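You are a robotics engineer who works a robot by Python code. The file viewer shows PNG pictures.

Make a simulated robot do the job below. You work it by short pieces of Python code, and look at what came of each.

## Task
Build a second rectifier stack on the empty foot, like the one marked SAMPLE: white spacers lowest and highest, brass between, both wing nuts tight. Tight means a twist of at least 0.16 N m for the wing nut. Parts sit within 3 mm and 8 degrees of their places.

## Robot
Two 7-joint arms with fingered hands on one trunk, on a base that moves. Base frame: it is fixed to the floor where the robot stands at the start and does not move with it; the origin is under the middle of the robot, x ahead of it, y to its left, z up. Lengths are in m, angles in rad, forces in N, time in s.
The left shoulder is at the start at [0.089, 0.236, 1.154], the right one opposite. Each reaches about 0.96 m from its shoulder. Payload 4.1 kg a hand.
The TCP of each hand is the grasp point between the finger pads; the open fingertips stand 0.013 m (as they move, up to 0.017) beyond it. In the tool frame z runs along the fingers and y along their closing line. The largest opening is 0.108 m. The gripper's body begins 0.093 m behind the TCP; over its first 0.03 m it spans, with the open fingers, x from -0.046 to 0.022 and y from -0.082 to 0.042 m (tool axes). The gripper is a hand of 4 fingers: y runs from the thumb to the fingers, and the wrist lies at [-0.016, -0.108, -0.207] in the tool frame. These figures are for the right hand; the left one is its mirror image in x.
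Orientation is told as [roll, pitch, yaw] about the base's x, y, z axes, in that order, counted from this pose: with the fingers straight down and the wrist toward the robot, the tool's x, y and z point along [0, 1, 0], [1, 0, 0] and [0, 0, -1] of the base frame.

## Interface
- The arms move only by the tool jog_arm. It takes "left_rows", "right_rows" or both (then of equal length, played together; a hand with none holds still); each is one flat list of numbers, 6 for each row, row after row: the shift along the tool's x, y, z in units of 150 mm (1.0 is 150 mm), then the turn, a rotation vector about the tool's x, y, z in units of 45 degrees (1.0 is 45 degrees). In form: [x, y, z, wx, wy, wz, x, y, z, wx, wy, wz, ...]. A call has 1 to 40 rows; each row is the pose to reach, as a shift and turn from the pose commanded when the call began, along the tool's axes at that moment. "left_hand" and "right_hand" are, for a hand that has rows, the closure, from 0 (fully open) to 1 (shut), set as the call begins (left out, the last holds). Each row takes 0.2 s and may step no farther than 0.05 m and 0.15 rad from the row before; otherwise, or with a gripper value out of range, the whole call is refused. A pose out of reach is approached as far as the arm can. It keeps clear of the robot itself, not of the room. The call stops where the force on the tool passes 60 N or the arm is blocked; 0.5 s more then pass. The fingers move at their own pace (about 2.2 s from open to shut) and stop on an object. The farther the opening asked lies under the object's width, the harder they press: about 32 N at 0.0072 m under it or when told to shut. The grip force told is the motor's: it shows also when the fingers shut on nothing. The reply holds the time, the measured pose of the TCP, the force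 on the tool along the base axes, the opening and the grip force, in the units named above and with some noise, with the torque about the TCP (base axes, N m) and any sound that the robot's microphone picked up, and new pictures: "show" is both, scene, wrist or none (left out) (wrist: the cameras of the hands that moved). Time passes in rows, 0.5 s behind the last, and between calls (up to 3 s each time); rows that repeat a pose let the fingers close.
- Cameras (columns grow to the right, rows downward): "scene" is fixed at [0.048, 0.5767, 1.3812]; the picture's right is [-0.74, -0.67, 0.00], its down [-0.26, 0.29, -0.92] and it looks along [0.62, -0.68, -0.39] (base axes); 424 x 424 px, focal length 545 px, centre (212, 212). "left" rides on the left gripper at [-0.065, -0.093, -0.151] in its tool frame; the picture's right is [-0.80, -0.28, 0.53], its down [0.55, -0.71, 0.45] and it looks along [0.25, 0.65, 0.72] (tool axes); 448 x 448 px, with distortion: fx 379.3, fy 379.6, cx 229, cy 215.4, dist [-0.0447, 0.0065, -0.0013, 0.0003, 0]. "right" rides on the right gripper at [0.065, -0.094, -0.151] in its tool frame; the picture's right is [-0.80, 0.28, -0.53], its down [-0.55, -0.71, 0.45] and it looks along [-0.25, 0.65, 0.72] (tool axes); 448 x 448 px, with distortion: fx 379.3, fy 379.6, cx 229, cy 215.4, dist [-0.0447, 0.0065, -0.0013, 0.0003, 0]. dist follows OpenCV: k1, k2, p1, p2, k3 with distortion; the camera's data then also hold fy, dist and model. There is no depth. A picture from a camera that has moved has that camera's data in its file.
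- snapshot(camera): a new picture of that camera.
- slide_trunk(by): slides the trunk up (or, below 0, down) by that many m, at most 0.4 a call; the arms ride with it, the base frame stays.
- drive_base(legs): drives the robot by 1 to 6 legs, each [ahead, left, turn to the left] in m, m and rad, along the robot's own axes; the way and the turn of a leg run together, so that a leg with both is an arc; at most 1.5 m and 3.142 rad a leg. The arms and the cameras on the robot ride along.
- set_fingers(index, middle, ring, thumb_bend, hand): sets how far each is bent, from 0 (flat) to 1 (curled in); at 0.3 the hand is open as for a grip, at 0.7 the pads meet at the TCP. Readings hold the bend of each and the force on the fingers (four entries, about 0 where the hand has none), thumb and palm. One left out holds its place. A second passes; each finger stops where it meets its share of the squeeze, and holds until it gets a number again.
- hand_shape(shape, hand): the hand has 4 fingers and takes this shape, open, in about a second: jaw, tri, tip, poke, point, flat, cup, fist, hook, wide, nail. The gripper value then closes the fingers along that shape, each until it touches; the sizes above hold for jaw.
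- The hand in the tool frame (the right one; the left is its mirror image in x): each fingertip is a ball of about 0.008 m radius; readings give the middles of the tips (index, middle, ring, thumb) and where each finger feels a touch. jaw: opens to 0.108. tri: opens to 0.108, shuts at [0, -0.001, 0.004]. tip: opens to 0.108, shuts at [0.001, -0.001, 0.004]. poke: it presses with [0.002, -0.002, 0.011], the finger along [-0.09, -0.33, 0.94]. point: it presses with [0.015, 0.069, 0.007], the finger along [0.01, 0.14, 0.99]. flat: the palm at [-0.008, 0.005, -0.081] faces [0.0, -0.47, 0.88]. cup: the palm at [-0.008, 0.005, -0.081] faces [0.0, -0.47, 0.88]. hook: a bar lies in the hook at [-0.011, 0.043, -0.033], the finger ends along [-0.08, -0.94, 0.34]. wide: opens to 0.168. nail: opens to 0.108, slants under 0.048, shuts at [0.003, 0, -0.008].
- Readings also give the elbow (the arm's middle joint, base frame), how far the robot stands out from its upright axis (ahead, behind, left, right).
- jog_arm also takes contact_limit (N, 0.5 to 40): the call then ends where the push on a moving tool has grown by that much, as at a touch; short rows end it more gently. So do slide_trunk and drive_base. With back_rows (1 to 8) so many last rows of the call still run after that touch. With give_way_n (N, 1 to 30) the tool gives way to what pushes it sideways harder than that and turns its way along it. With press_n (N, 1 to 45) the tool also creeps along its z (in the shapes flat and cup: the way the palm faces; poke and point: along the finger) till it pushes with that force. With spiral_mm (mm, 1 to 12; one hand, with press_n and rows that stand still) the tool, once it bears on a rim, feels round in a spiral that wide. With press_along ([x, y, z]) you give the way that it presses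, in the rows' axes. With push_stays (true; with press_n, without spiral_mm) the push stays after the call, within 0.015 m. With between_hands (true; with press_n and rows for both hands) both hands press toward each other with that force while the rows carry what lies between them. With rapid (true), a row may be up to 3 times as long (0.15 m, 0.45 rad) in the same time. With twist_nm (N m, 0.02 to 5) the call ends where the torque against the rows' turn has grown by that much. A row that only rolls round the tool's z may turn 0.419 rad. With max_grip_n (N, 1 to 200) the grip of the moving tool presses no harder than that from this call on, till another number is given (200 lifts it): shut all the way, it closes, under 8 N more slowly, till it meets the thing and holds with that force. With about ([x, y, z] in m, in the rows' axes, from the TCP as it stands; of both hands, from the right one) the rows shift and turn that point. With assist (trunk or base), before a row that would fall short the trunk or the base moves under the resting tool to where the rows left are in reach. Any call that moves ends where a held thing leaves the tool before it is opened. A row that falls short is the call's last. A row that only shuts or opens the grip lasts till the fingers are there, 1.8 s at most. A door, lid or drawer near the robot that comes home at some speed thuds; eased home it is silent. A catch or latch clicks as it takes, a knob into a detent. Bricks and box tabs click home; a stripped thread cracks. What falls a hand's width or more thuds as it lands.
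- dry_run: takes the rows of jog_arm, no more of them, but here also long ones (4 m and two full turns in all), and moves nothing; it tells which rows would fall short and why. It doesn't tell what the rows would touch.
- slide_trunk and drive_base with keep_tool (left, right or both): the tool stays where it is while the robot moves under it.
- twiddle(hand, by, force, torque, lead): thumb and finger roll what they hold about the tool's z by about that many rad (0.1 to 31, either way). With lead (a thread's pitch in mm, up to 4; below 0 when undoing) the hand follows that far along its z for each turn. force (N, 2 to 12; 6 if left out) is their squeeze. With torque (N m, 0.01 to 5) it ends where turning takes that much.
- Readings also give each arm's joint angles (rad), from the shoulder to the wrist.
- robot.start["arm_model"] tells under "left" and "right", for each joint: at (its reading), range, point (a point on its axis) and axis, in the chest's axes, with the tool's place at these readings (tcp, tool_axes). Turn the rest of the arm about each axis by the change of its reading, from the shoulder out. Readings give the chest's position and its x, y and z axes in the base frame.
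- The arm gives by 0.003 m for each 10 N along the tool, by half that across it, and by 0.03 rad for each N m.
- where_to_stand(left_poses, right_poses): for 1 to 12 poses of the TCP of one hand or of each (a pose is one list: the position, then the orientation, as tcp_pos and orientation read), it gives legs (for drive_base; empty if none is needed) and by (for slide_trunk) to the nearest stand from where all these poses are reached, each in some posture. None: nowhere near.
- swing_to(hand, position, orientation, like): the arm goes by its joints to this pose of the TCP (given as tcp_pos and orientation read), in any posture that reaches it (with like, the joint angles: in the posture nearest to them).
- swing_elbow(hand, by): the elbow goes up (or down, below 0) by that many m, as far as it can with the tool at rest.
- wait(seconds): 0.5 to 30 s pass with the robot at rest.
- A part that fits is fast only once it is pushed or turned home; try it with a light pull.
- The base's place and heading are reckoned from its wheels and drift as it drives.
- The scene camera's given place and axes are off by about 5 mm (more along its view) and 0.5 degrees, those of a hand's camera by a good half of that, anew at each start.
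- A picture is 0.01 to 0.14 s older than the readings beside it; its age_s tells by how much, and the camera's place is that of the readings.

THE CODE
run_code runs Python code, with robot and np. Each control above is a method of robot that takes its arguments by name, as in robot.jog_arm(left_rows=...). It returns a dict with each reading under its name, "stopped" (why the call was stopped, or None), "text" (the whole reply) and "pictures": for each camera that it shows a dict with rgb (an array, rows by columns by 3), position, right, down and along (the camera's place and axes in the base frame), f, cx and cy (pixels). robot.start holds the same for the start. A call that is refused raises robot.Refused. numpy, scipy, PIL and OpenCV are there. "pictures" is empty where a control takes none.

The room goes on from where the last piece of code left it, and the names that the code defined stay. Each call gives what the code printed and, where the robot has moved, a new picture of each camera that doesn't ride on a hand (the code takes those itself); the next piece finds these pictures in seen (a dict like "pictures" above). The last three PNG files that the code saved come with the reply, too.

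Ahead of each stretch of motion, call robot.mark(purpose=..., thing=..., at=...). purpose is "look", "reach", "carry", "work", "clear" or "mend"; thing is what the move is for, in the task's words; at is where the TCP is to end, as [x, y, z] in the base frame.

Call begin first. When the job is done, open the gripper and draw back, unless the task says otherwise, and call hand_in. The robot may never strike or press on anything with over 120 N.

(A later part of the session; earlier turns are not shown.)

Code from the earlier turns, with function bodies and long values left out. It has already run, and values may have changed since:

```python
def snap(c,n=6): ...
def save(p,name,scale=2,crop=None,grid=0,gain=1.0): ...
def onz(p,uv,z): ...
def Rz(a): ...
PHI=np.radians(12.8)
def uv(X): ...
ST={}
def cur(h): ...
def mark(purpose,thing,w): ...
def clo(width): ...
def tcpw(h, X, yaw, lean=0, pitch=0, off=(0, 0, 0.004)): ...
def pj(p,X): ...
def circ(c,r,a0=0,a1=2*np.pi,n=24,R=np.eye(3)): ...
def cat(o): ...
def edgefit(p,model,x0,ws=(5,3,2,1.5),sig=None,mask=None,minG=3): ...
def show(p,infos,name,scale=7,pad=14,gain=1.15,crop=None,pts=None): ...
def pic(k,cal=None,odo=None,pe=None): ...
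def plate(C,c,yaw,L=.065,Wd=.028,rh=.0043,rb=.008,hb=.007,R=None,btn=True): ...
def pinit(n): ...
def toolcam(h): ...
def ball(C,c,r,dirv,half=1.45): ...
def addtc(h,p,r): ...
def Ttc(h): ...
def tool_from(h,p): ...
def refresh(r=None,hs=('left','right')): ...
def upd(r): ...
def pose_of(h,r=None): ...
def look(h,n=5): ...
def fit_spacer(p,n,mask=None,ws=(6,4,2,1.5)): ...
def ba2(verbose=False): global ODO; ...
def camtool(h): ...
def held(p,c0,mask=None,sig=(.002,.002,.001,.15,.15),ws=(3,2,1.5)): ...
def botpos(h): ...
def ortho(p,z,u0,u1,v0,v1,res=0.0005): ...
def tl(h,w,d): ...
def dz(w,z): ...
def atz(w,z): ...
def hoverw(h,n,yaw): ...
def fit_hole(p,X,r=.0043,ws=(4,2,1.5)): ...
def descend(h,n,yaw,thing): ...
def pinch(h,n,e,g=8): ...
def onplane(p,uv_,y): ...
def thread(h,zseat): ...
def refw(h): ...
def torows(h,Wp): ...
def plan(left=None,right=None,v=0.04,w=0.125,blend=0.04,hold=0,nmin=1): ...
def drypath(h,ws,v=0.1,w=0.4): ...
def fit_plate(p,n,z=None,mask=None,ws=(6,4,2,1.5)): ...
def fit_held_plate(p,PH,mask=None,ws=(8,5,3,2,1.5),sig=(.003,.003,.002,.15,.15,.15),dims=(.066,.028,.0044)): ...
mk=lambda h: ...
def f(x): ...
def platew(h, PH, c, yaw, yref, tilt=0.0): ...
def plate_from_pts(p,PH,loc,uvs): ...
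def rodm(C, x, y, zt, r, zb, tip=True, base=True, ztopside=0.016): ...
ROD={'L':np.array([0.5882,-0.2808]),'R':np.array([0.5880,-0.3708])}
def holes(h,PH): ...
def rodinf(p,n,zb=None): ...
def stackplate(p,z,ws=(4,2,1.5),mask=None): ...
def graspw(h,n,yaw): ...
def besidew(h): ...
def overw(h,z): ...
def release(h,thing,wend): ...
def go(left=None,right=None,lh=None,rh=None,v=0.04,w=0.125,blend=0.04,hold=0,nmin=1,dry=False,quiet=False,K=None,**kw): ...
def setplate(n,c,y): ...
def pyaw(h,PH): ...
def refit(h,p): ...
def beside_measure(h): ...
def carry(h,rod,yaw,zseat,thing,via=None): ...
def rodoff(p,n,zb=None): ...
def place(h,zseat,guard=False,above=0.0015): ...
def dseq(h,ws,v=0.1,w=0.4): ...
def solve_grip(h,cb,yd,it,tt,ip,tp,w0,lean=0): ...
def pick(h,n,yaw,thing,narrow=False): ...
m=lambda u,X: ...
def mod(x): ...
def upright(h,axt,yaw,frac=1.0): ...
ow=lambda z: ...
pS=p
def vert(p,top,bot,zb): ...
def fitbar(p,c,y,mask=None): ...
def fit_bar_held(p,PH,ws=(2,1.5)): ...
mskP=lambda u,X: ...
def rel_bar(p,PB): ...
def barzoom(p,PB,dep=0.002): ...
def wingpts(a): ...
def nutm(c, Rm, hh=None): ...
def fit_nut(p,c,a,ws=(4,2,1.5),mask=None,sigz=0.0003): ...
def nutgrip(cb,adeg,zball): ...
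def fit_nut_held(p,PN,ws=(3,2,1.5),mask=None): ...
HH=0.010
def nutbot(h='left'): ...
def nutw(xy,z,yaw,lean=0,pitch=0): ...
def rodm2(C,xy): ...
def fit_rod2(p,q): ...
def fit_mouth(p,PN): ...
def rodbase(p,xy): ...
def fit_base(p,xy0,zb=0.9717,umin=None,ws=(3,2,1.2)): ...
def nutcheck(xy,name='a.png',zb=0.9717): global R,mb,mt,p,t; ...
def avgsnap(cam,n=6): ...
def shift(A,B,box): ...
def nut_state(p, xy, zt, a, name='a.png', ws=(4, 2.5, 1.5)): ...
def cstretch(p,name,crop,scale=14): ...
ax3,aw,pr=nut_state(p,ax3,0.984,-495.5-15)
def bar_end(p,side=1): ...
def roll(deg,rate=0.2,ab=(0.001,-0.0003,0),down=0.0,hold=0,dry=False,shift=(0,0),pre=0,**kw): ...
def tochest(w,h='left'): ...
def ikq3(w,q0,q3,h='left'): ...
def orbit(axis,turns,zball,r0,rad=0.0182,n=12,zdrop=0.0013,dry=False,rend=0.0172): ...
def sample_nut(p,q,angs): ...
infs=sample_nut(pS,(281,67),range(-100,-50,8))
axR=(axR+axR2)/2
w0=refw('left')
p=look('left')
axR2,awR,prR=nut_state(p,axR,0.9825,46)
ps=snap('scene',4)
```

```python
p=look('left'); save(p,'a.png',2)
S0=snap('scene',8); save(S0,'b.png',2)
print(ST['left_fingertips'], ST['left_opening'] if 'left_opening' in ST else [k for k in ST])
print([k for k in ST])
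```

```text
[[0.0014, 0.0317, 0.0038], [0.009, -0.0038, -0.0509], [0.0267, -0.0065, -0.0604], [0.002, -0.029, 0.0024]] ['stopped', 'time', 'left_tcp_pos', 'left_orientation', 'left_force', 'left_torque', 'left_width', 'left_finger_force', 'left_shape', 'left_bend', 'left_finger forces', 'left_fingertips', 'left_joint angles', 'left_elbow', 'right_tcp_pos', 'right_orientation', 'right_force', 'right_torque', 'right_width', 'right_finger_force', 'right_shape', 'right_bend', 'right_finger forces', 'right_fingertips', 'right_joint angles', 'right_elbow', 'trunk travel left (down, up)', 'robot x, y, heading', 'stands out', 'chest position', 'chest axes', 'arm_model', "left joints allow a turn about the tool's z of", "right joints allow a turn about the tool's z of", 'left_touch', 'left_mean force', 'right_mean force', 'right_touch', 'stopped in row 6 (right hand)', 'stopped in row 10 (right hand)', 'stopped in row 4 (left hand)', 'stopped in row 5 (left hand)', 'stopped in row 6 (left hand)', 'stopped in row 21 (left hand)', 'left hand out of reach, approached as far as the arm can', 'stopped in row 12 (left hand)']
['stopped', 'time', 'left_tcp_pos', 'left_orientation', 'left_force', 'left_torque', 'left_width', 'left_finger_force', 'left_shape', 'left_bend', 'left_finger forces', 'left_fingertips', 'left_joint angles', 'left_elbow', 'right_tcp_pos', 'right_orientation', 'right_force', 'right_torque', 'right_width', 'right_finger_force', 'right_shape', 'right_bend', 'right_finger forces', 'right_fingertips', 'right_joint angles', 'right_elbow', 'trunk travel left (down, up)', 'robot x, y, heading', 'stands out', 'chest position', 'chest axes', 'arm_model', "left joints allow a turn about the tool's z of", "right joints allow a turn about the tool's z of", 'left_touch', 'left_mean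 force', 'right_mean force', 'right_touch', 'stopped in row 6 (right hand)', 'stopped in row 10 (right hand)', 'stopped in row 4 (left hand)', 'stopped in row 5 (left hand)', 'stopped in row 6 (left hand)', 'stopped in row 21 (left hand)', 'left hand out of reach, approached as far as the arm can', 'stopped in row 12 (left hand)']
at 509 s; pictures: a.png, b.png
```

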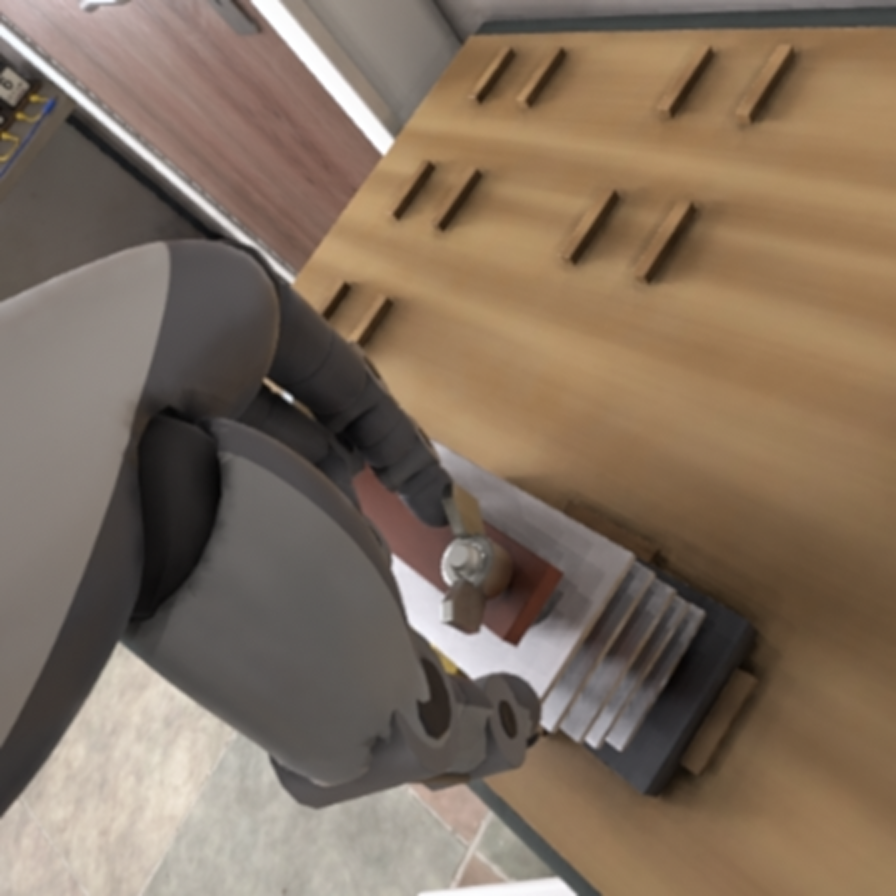

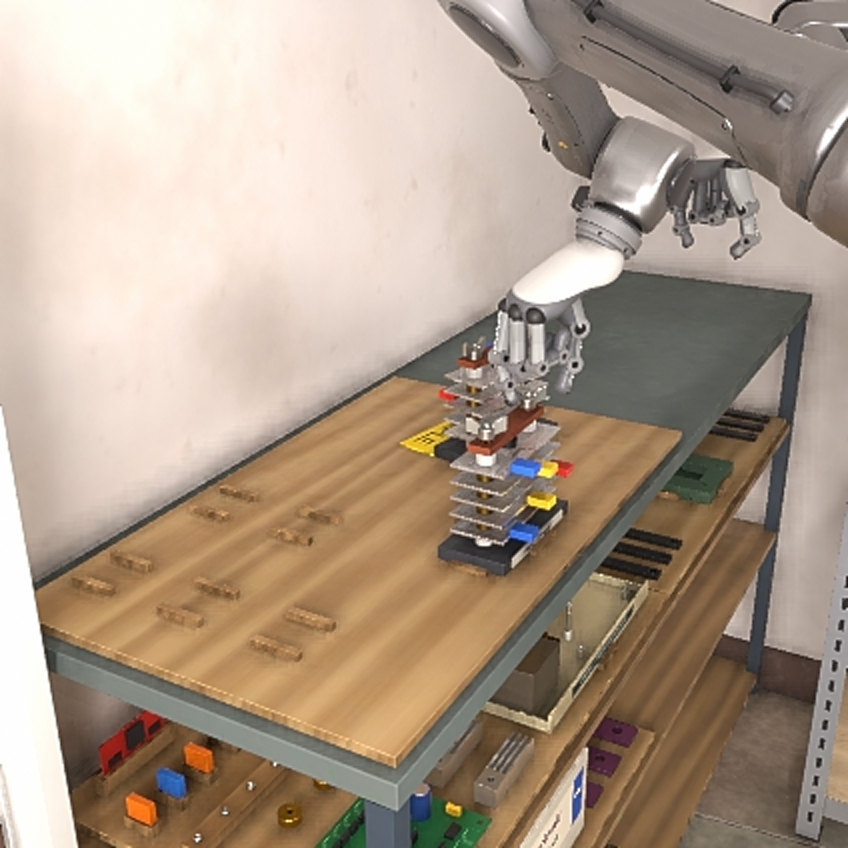

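```python
axm=0.5*(axR+ROD['R'])
w0=refw('left')
wU=tcpw('left',np.r_[axm,1.004],-90,0,0,(0.001,-0.0003,0.004))
w1=w0.copy(); w1[2]=1.008; w1[3]=-292; w1[:2]+= 0.002*np.array([np.cos(np.radians(140)),np.sin(np.radians(140))])
print(wU)
dseq('left',[w1,wU],0.04,0.3)
```

```text
[  0.5864  -0.3708   1.008  -90.       0.       0.    ]
left 15 every row is in reach
at 509 s; pictures: scene
```

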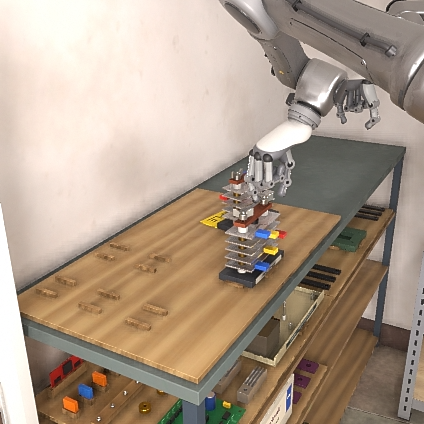

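```python
AB=(0.001,-0.0003,0)
wD=tcpw('left',np.r_[axm,0.986],-90,0,0,(0.001,-0.0003,0.004))
mark('reach','right wing nut',wD)
w2=tcpw('left',np.r_[axm,1.004],-265,0,0,(0.001,-0.0003,0.004))
r=go(left=[w1,w2],v=0.015,blend=0.006)
roll(-175,0.3,dry=True)
```

```text
t 510.9 stopped None
  left [   0.5879   -0.3691    1.0068 -265.0014   -0.1585   -0.031 ] F [-0.3, -1.3, -0.2] T [0.05, 0.0, -0.01] w 0.0416 g 0.0 q [1.958, 0.155, -1.834, 1.213, -1.145, 1.766, -0.222]
15 every row is in reach
at 511 s; pictures: scene
```

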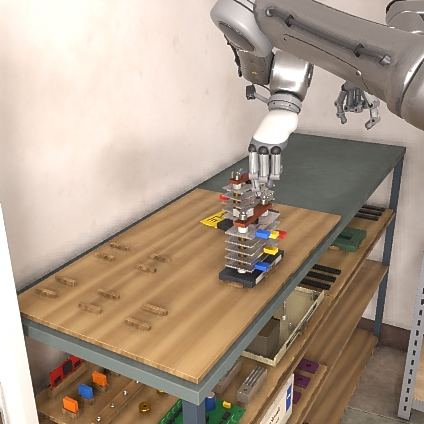

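```python
r=roll(-173,0.3,left_hand=clo(0.020),max_grip_n=20)
print(r['left_fingertips'])
p=look('left',6); save(p,'b.png',2)
st=nut_state(p,axm,0.9825,42)
```

```text
t 514.7 stopped None
  left [  0.5857  -0.3716   1.0075 -92.0624   0.1049   0.1297] F [0.2, -0.2, 0.3] T [0.02, -0.01, -0.07] w 0.0178 g 0.1 q [1.904, 0.668, -2.035, 1.758, -0.511, 0.377, 2.168]
[0.0, 0.0, 0.0, 0.0, 0.0, 0.0] None [5.585, -1.222]
[[0.0009, 0.0182, 0.0046], [0.009, -0.0038, -0.0509], [0.0272, -0.0082, -0.06], [0.0012, -0.0177, 0.0029]]
axis [-0.9 -0.9] wing 42.3 rod above hub 5.92 r 3.18 med 0.46 0.15 in tool [ 0.8 -0.2 25. ]
at 515 s; pictures: scene, b.png, a.png
```

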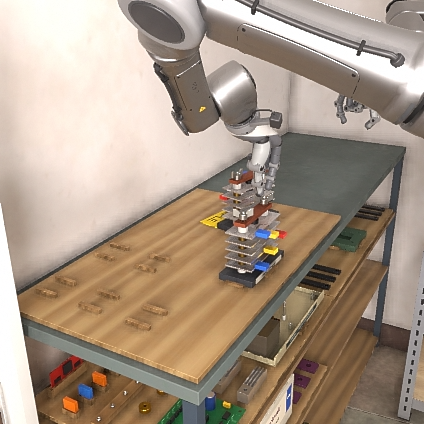

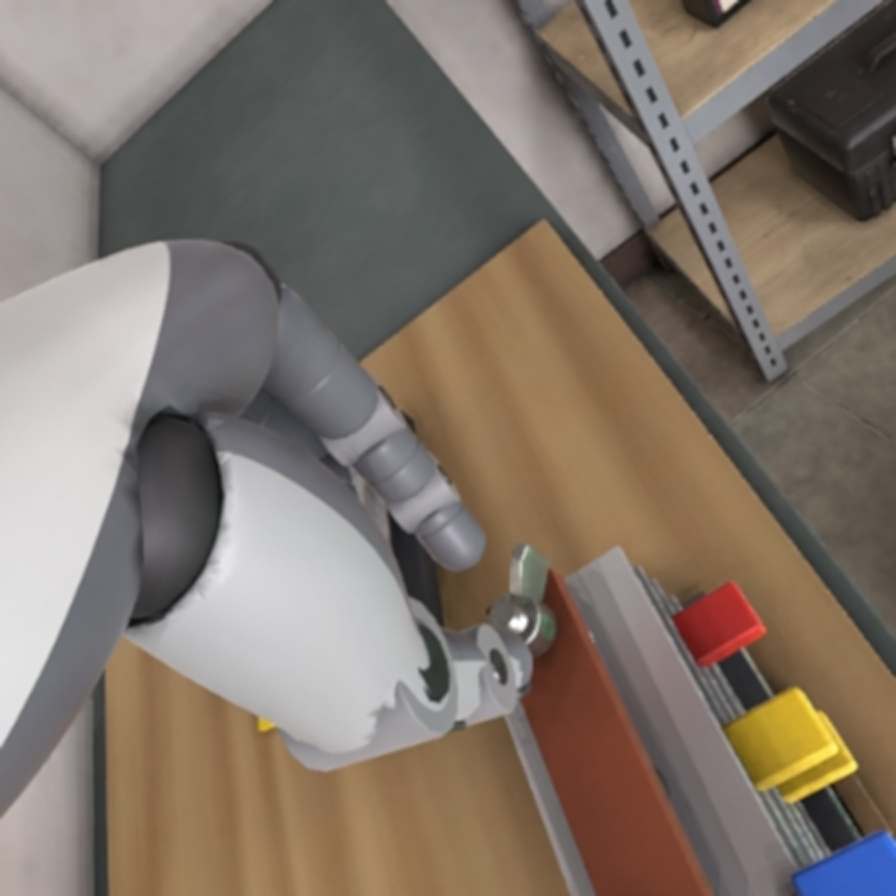

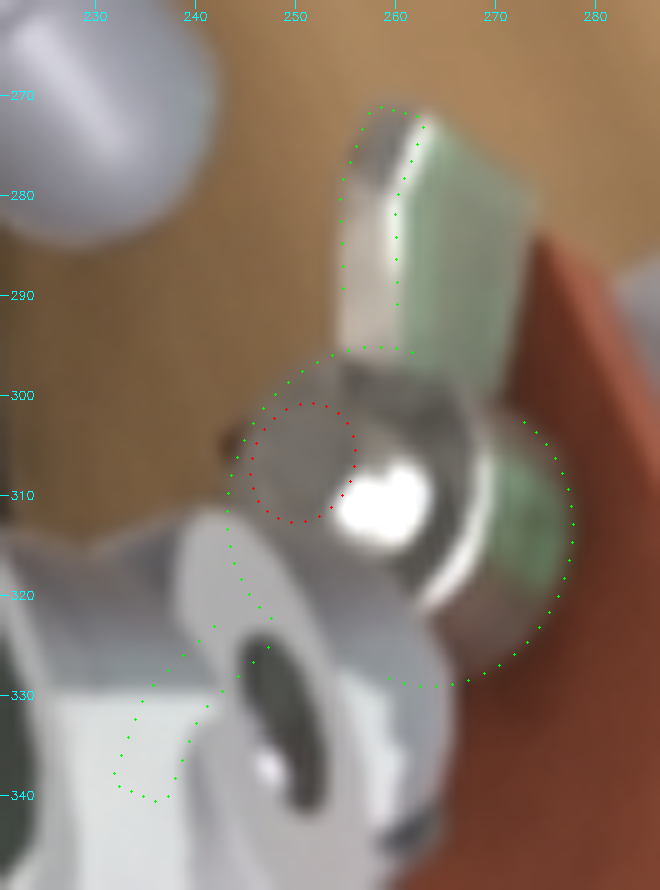

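```python
w=refw('left'); wD=w.copy(); wD[2]=0.990
r=go(left=[wD],v=0.008,K=0.0)
print(r['left_finger forces'], r.get('left_touch'))
if np.linalg.norm(r['left_force'])<3 and max(r['left_finger forces'])<2:
    mark('work','right wing nut',wD)
    r=roll(200,0.1,ab=(0.0009,-0.0001,0),twist_nm=0.08,max_grip_n=8)
    print(r['text'][:900])
p=look('left',6); save(p,'b.png',2)
```

```text
t 515.9 stopped None
  left [  0.587   -0.3698   0.9898 -92.0856   0.0608   0.0907] F [-0.2, -0.2, -0.1] T [0.02, 0.02, -0.01] w 0.0178 g 0.1 q [1.878, 0.654, -2.044, 1.754, -0.52, 0.351, 2.157]
[0.1, 0.0, 0.1, 0.0, 0.0, 0.0] None
t 523.8 stopped None
  left [   0.5889   -0.3712    0.99   -292.0215    0.1924    0.0125] F [-1.4, 0.7, 0.9] T [-0.04, -0.02, 0.05] w 0.0191 g 0.7 q [2.0, 0.173, -1.838, 1.395, -1.361, 1.62, -0.483]
[1.3, 0.0, 0.1, 0.0, 0.4, 0.0] [[-0.0058, 0.0135, 0.0051], None, None, [0.007, -0.0137, 0.0029]] [2.094, -4.712]
time: 523.8
left_tcp_pos: [0.6574, -0.2316, 0.9902]
left_orientation: [-0.004, -0.001, 1.41]
left_force: [-1.4, 0.7, 0.9]
left_torque: [-0.04, -0.02, 0.05]
left_width: 0.0191
left_finger_force: 0.7
left_shape: tip
left_bend: [0.62, 0.94, 0.96, 0.62]
left_finger forces: [1.3, 0.0, 0.1, 0.0, 0.4, 0.0]
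left_fingertips: [[-0.0001, 0.0168, 0.005], [0.009, -0.0031, -0.0522], [0.0274, -0.0073, -0.0621], [0.0003, -0.0182, 0.0032]]
left_touch: [[-0.0058, 0.0135, 0.0051], -, -, [0.007, -0.0137, 0.0029]]
left_joint angles: [2.0, 0.173, -1.838, 1.395, -1.361, 1.62, -0.483]
left_elbow: [0.5401, -0.0591, 1.3658]
right_tcp_pos: [0.6695, -0.6094, 1.0593]
right_orientation: [-0.002, 0.001, -0.216]
right_force: [0.1, 0.9, 0.5]
right_torque: [0.02, 0.01, 0.01]
right_width: 0.0576
right_finger_force: 0.0
right_shape: nail
right_bend: [0.52, 0.93, 0.95, 0.37]
right_finger forces: [0.0, 0.0, 0.0, 0.0, 0.0, 0.
at 524 s; pictures: scene, b.png
```

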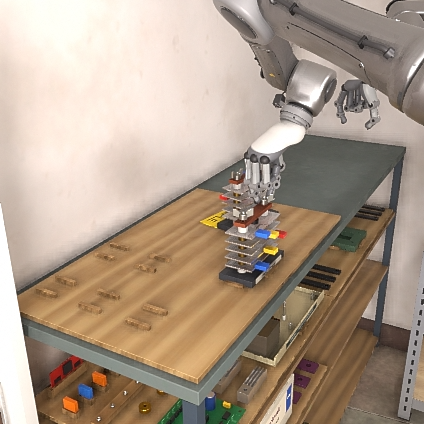

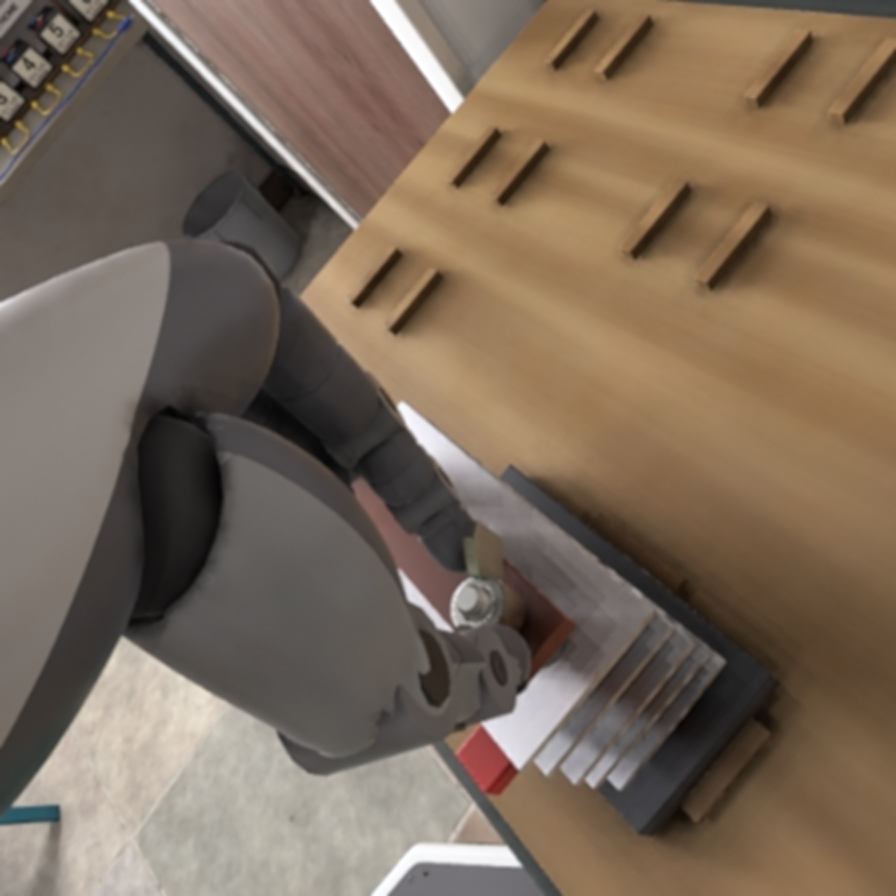

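```python
st=nut_state(p,axm,0.9817,68-33)
roll(115,0.1,dry=True)
```

```text
axis [-0.3  0.1] wing 37.1 rod above hub 4.93 r 2.94 med 0.26 0.15 in tool [ 2.  -0.   8.3]
22 every row is in reach
at 524 s; pictures: scene, a.png
```

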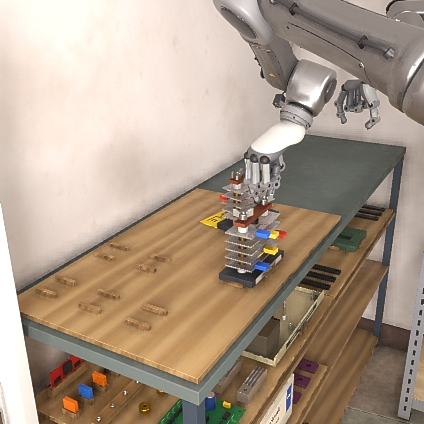

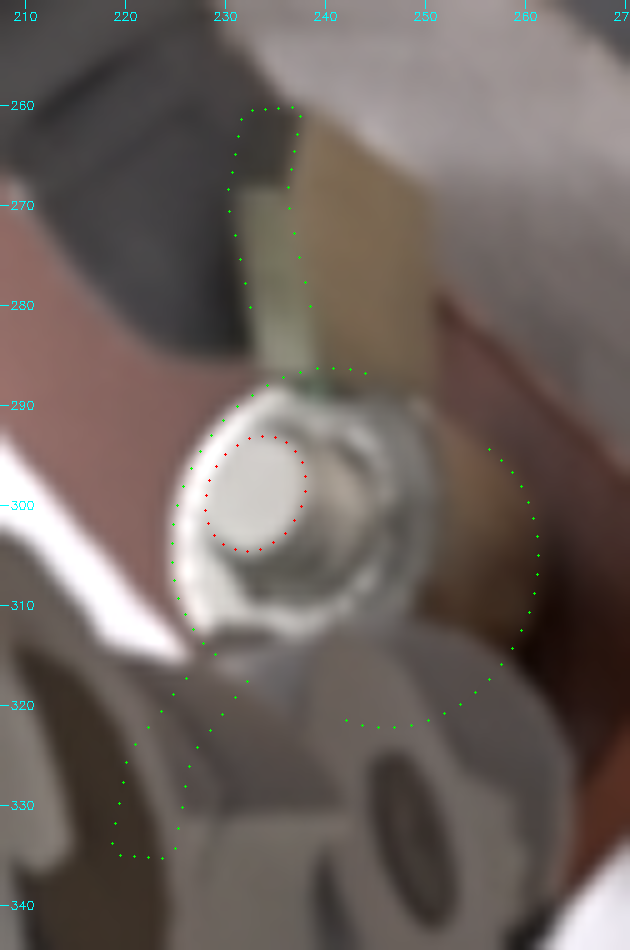

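```python
r=roll(115,0.1,ab=(0.0012,-0.0002,0),twist_nm=0.08)
p=look('left',6); save(p,'b.png',2)
st=nut_state(p,axm,0.9815,cur('left')[3]-31)
```

```text
t 528.6 stopped None
  left [   0.5869   -0.3721    0.9902 -407.1599    0.1048    0.1793] F [0.3, 0.7, 0.6] T [0.03, -0.02, 0.01] w 0.0173 g 0.9 q [2.023, 0.581, -1.913, 1.885, -1.934, 0.541, -1.925]
[1.5, 0.1, 0.1, 0.1, 0.9, 0.0] [[-0.0046, 0.0129, 0.0053], None, None, [0.0067, -0.0125, 0.0029]] [0.175, -6.283]
axis [ 0.5 -0.4] wing -436.5 rod above hub 6.5 r 3.07 med 0.44 0.35 in tool [ 1.5 -0.3  8.7]
at 529 s; pictures: scene, b.png, a.png
```

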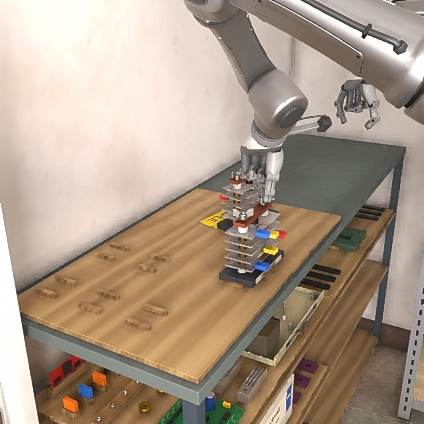

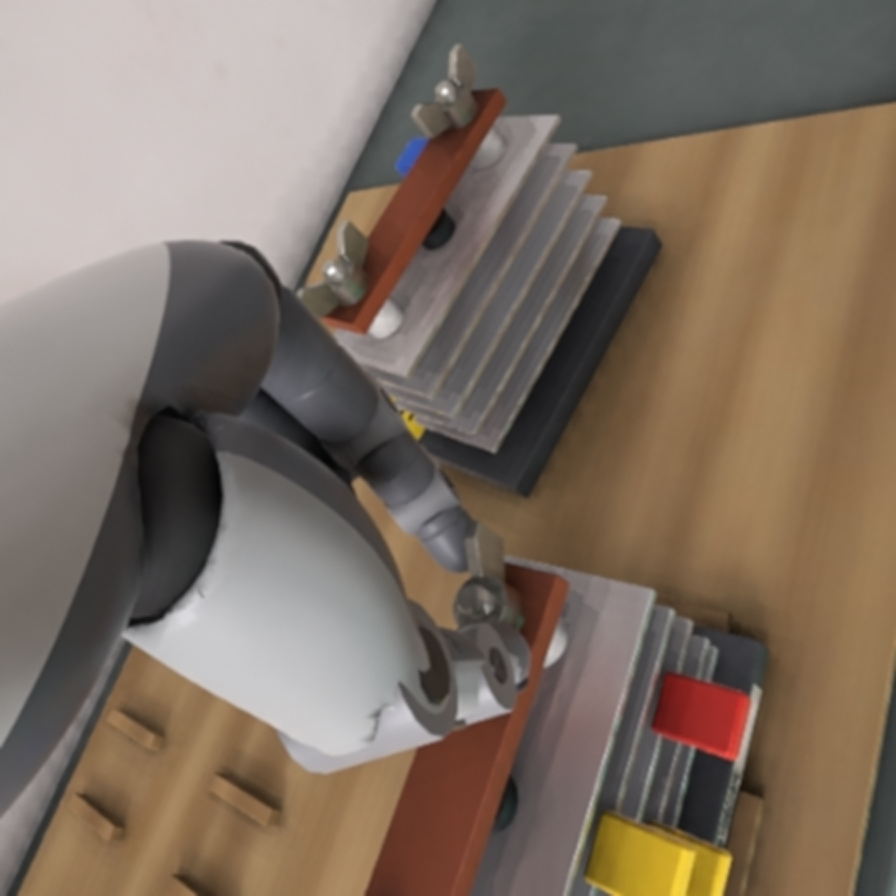

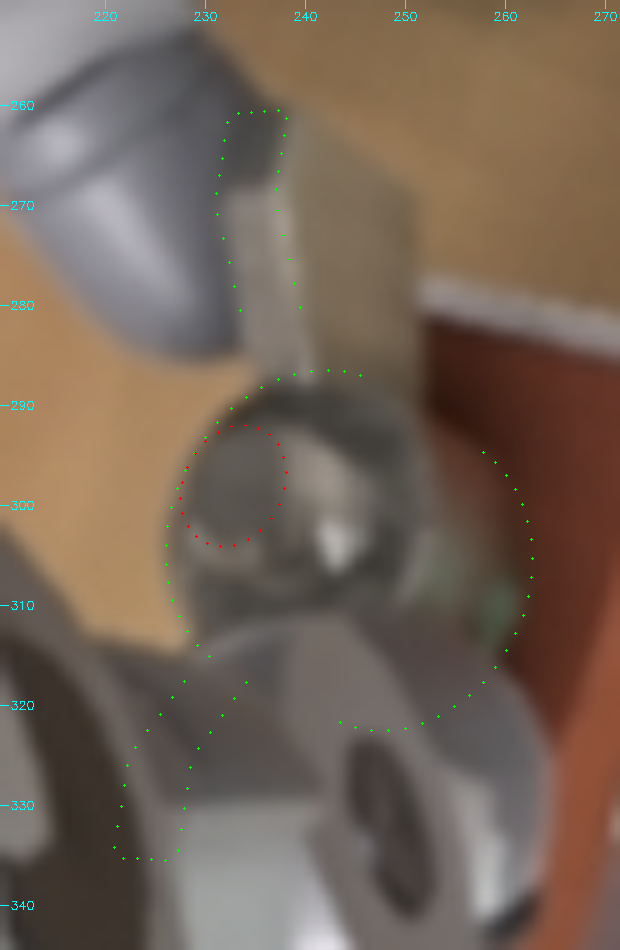

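```python
axm2=np.array([0.5874,-0.3705]); OFF=(0.0012,0.0,0.004)
def hop(ax,y1,zlow=0.990,zup=1.007,dry=False):
    w0=refw('left'); y0=w0[3]
    P=lambda y,z: tcpw('left',np.r_[ax,z-0.004],y,0,0,OFF)
    ws=[P(y0+12,zlow+0.002),P(y0+55,zup)]
    ys=np.arange(y0+85,y1-25,30)
    ws+=[P(y,zup) for y in ys]+[P(y1-12,zup),P(y1,zlow+0.007),P(y1,zlow)]
    return ws
ws=hop(axm2,-205)
go(left=ws,v=0.008,w=0.14,blend=0.003,dry=True)
dseq('left',ws+[tcpw('left',np.r_[axm2,0.986],y,0,0,OFF) for y in (-260,-320,-400)],0.04,0.3);
```

```text
29 rows every row is in reach
left 26 every row is in reach
at 529 s; pictures: scene
```

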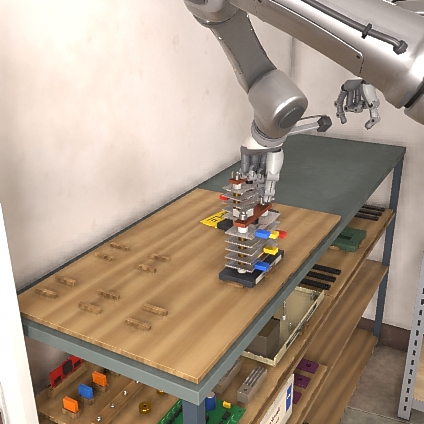

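```python
mark('work','right wing nut',ws[-1])
r=go(left=ws,v=0.008,w=0.14,blend=0.003,K=0.3)
print(r['left_finger forces'], r.get('left_touch'))
if not r['stopped'] and np.linalg.norm(r['left_force'])<3 and max(r['left_finger forces'])<2:
    r=roll(195,0.1,ab=(0.0012,-0.0001,0),twist_nm=0.08)
    print(r['left_fingertips'])
p=look('left',6); save(p,'b.png',2)
st=nut_state(p,axm,0.9812,cur('left')[3]-31)
```

```text
t 534.5 stopped None
  left [   0.5874   -0.3693    0.9886 -204.8439   -0.2131   -0.0587] F [0.9, -0.5, 0.2] T [0.01, 0.0, -0.02] w 0.0177 g 0.0 q [1.799, 0.215, -1.868, 1.045, -0.71, 1.703, 0.543]
[0.0, 0.1, 0.1, 0.0, 0.0, 0.0] None
t 538.2 stopped stopped in row 17 (left hand): the torque grew by the amount asked; the commanded pose is now the measured one
  left [   0.5881   -0.3705    0.9887 -286.1566    0.0364    0.2395] F [1.4, 0.4, 1.2] T [0.03, -0.01, 0.0] w 0.0182 g 0.1 q [2.009, 0.154, -1.868, 1.353, -1.29, 1.632, -0.431]
[0.9, 0.1, 0.0, 0.0, 1.0, 0.1] [[-0.0063, 0.0144, 0.0049], None, None, [0.0062, -0.0141, 0.003]] [2.269, -4.538]
[[0.0001, 0.0175, 0.0048], [0.0088, -0.0045, -0.051], [0.0275, -0.0067, -0.0594], [0.0005, -0.0198, 0.0037]]
axis [-0.9  0.1] wing -316.7 rod above hub 6.18 r 3.47 med 0.3 0.19 in tool [ 1.5 -0.4  7.5]
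at 538 s; pictures: scene, b.png, a.png
```

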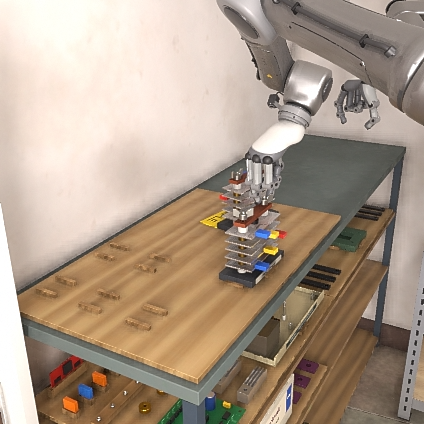

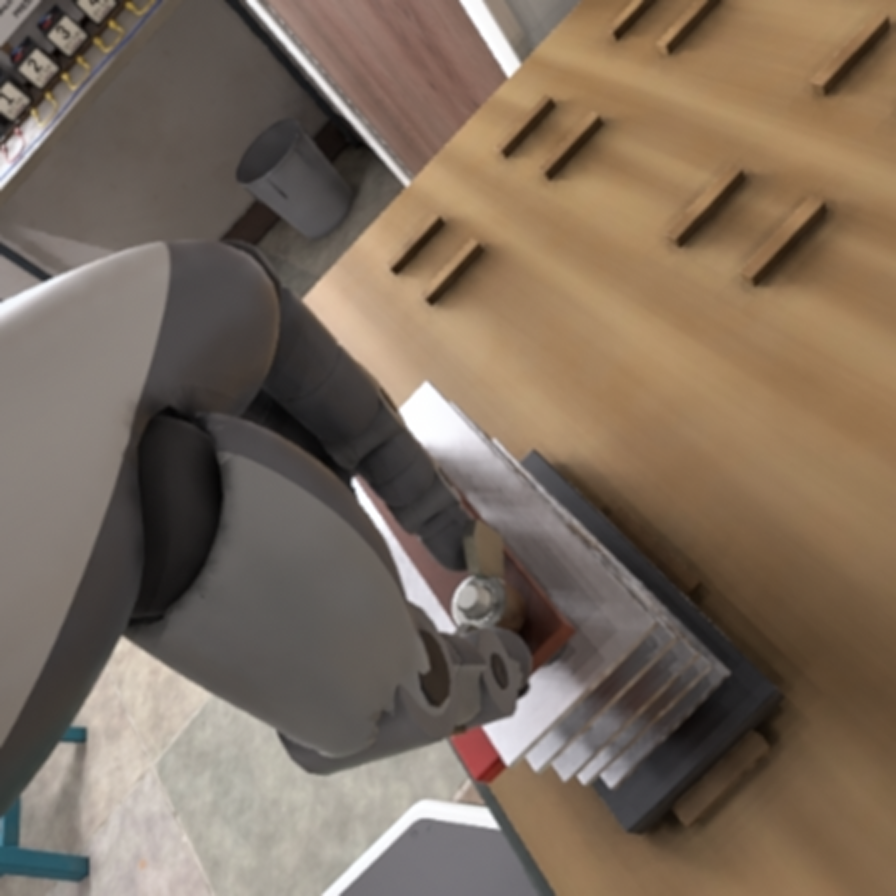

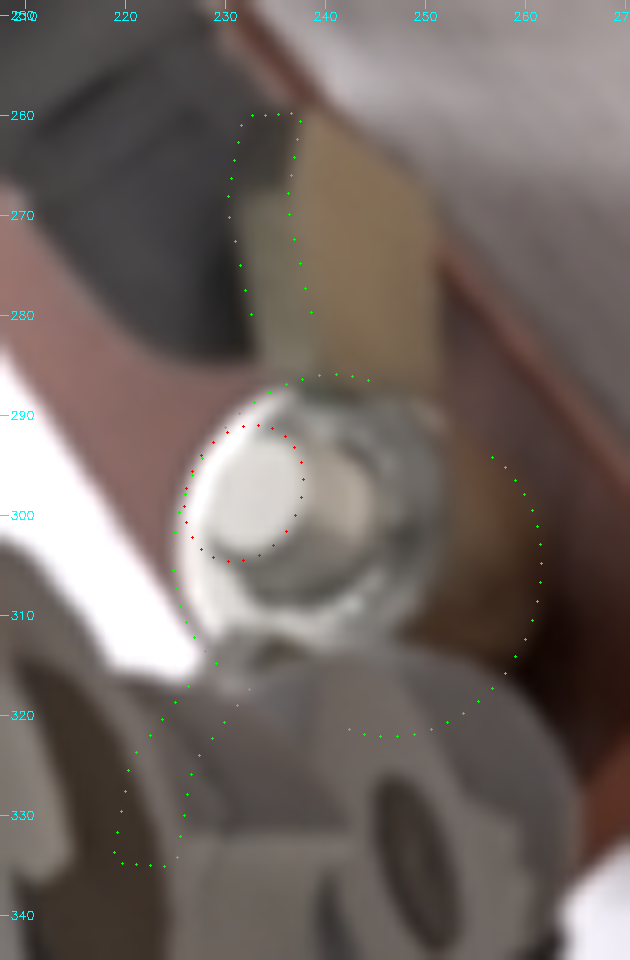

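```python
r=roll(100,0.07,ab=(0.001,-0.0003,0),twist_nm=0.12,max_grip_n=12)
print(r['left_fingertips'])
p=look('left',6); save(p,'b.png',2)
st=nut_state(p,axm,0.9812,cur('left')[3]-31)
```

```text
t 539.4 stopped stopped in row 4 (left hand): the torque grew by the amount asked; the commanded pose is now the measured one
  left [   0.5888   -0.3721    0.9884 -292.5363   -0.0784    0.1997] F [-3.0, 0.5, -1.4] T [-0.02, 0.02, 0.1] w 0.0203 g 0.1 q [2.019, 0.164, -1.861, 1.391, -1.34, 1.602, -0.497]
[4.1, 0.0, 0.0, 0.0, 1.5, 0.1] [[-0.0046, 0.0146, 0.0045], None, None, [0.0071, -0.0158, 0.004]] [2.094, -4.712]
[[0.0009, 0.018, 0.0036], [0.0088, -0.0045, -0.051], [0.0275, -0.0067, -0.0594], [0.0006, -0.0183, 0.0024]]
axis [-0.2 -0.9] wing -319.4 rod above hub 6.27 r 3.44 med 0.25 0.29 in tool [ 1.7 -0.1  7.2]
at 539 s; pictures: scene, b.png, a.png
```

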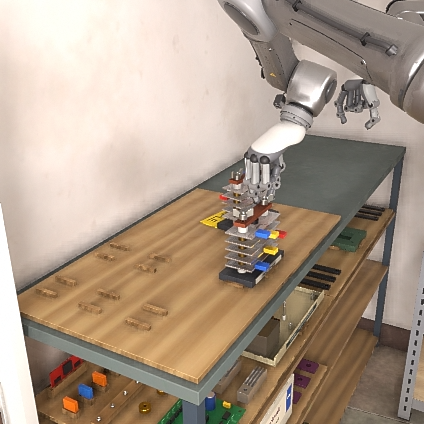

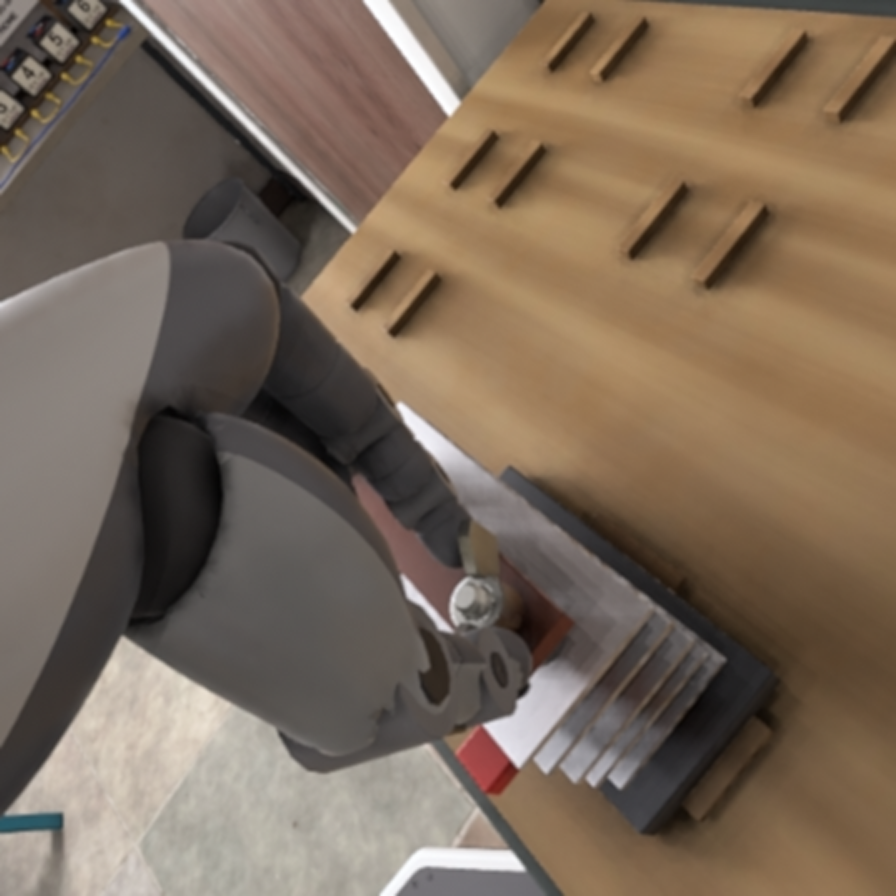

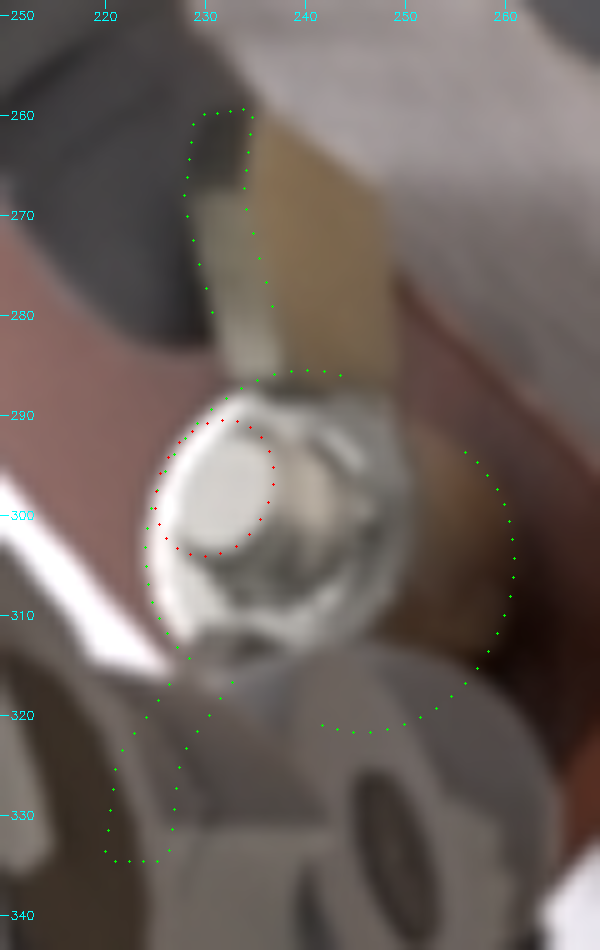

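```python
S1=snap('scene',8)
r=roll(9,0.04,ab=(0.001,-0.0003,0),shift=(0.0005,0),twist_nm=0.2)
print(r['left_fingertips'], r['left_width'])
def tq(n=12):
    T=[];F=[];G=[]
    for _ in range(n):
        s=robot.snapshot(camera='left')
        if 'left_torque' not in s: print(list(s)); return
        T.append(s['left_torque']);F.append(s['left_force']);G.append(s['left_finger forces'])
    print('T',np.mean(T,0).round(3),np.std(T,0).round(3),'F',np.mean(F,0).round(2),'G',np.mean(G,0).round(2),'t',s.get('time'))
tq()
p=look('left',6); save(p,'b.png',2)
st=nut_state(p,axm,0.9812,cur('left')[3]-25)
```

```text
t 540.7 stopped None
  left [   0.5878   -0.371     0.989  -301.175    -0.3051    0.1329] F [2.9, -0.7, 0.3] T [0.01, 0.01, 0.27] w 0.0204 g 0.2 q [2.033, 0.185, -1.852, 1.461, -1.41, 1.553, -0.574]
[7.2, 0.1, 0.0, 0.0, 9.4, 0.1] [[-0.0044, 0.0162, 0.0043], None, None, [0.0059, -0.015, 0.0029]] [1.92, -4.712]
[[0.0009, 0.018, 0.0036], [0.0088, -0.0045, -0.051], [0.0275, -0.0067, -0.0594], [0.0011, -0.0188, 0.0026]] 0.0204
['stopped', 'text', 'taken', 'pictures']
axis [-0.7  0.7] wing -324.6 rod above hub 6.29 r 3.44 med 0.2 0.33 in tool [1.5 0.3 7.8]
at 541 s; pictures: scene, b.png, a.png
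```

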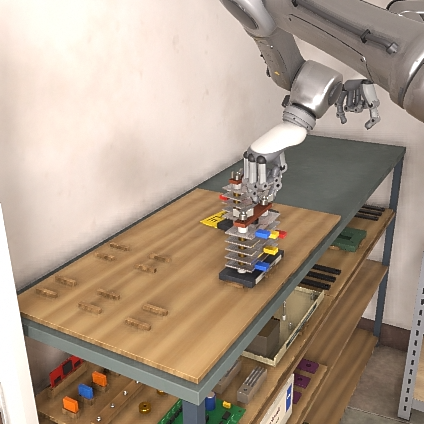

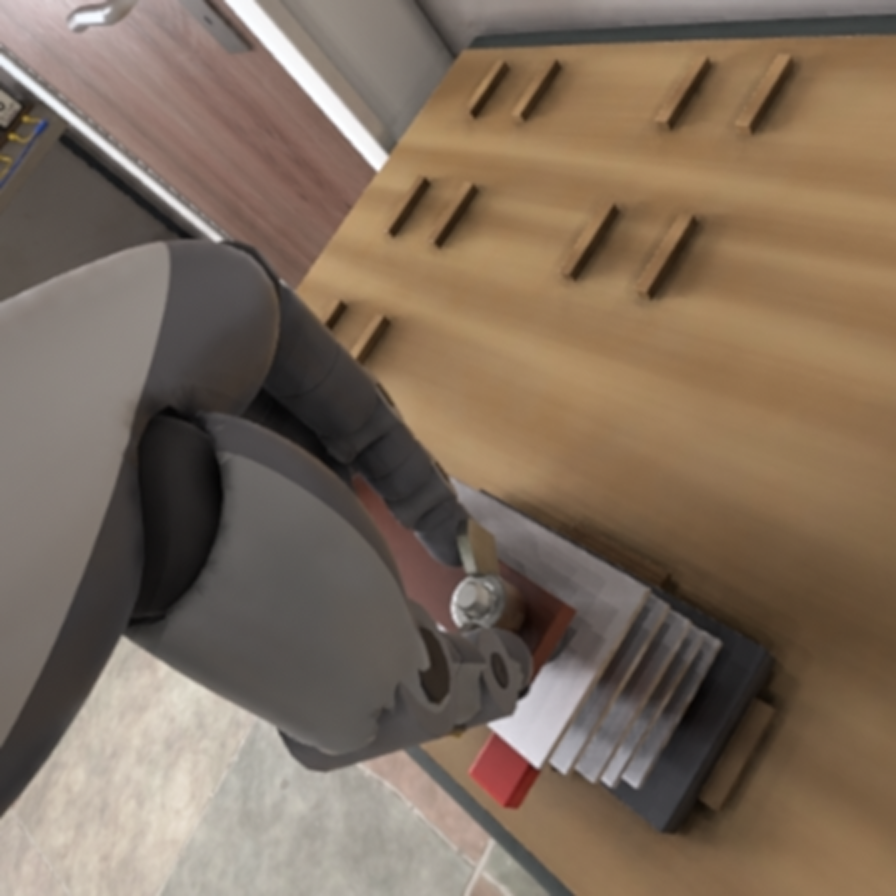

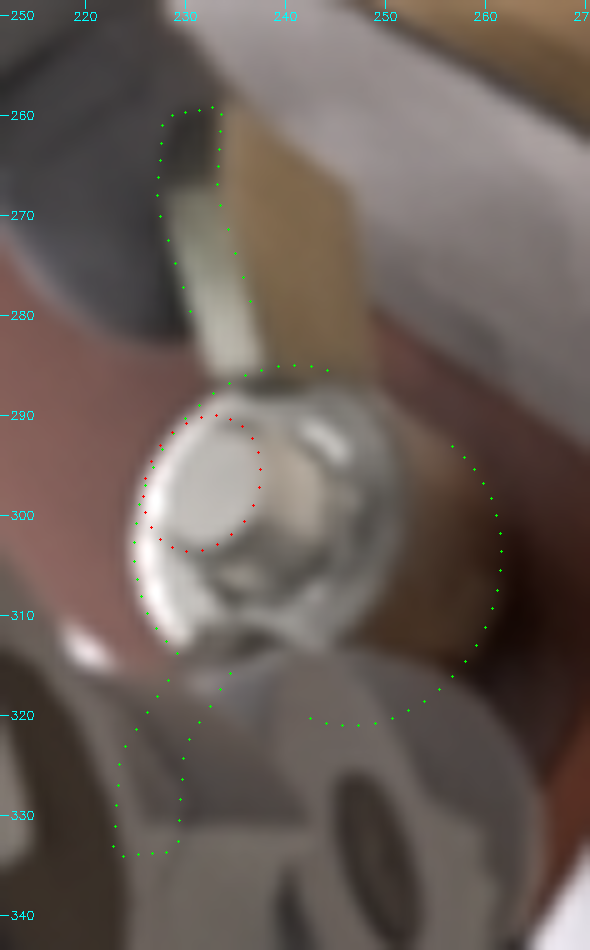

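```python
w0=refw('left')
wa=w0.copy(); wa[3]+=18; wa[2]+=0.001
wb=w0.copy(); wb[3]+=26; wb[2]=1.011
axL=np.array([0.5878,-0.2809])
wc=tcpw('left',np.r_[axL,1.004],-268,0,0,OFF)
wm=0.5*(wb+wc); wm[2]=1.013
go(left=[wa,wb,wm,wc],v=0.02,w=0.125,blend=0.004,dry=True)
dseq('left',[wa,wb,wm,wc]+[tcpw('left',np.r_[axL,1.004],y,0,0,OFF) for y in (-200,-150,-100)]+[tcpw('left',np.r_[axL,0.986],y,0,0,OFF) for y in (-95,-150,-200,-260,-320,-400)],0.04,0.4);
```

```text
11 rows every row is in reach
left 27 every row is in reach
at 541 s; pictures: scene
```

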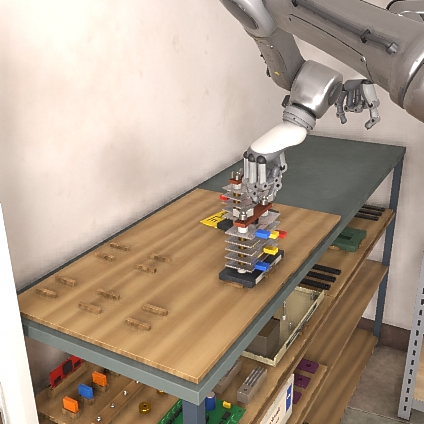

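```python
wc[2]=1.009
pl=plan([wa,wb,wm,wc],None,0.015,0.125,0.004,0,1)['left']; print(pl[:,:4].round(4))
mark('reach','left wing nut',tcpw('left',np.r_[axL,0.987],-100,0,0,OFF))
r=go(left=[wa,wb,wm,wc],v=0.015,w=0.125,blend=0.004,K=0.5)
p=look('left',6); save(p,'b.png',2)
st=nut_state(p,axL,0.9835,30)
S2=snap('scene',8)
print('foot shift px',shift(S0['rgb'],S2['rgb'],(220,268,262,290)))
```

```text
[[   0.5878   -0.371     0.9891 -299.3679]
 [   0.5878   -0.371     0.9894 -295.3019]
 [   0.5878   -0.371     0.9897 -288.9772]
 [   0.5878   -0.371     0.9924 -282.2578]
 [   0.5878   -0.371     1.0066 -276.8421]
 [   0.588    -0.3601    1.0115 -274.3132]
 [   0.5882   -0.346     1.0121 -273.1841]
 [   0.5883   -0.3318    1.0127 -272.055 ]
 [   0.5885   -0.3176    1.0123 -270.927 ]
 [   0.5887   -0.3035    1.011  -269.8012]
 [   0.5889   -0.2912    1.0099 -268.8256]
 [   0.589    -0.2837    1.0093 -268.2252]
 [   0.589    -0.2809    1.009  -268.    ]]
t 543.5 stopped None
  left [   0.5917   -0.2811    1.009  -268.7538    0.1185   -0.2723] F [0.4, 0.5, 0.4] T [0.0, -0.02, -0.01] w 0.0204 g 0.1 q [1.983, 0.367, -1.901, 1.496, -1.204, 1.658, -0.237]
axis [0.5 1.1] wing 33.8 rod above hub 3.6 r 3.18 med 0.33 0.26 in tool [ 3.4  1.4 25.5]
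foot shift px [-0.02 -0.  ]
at 544 s; pictures: scene, b.png, a.png
```

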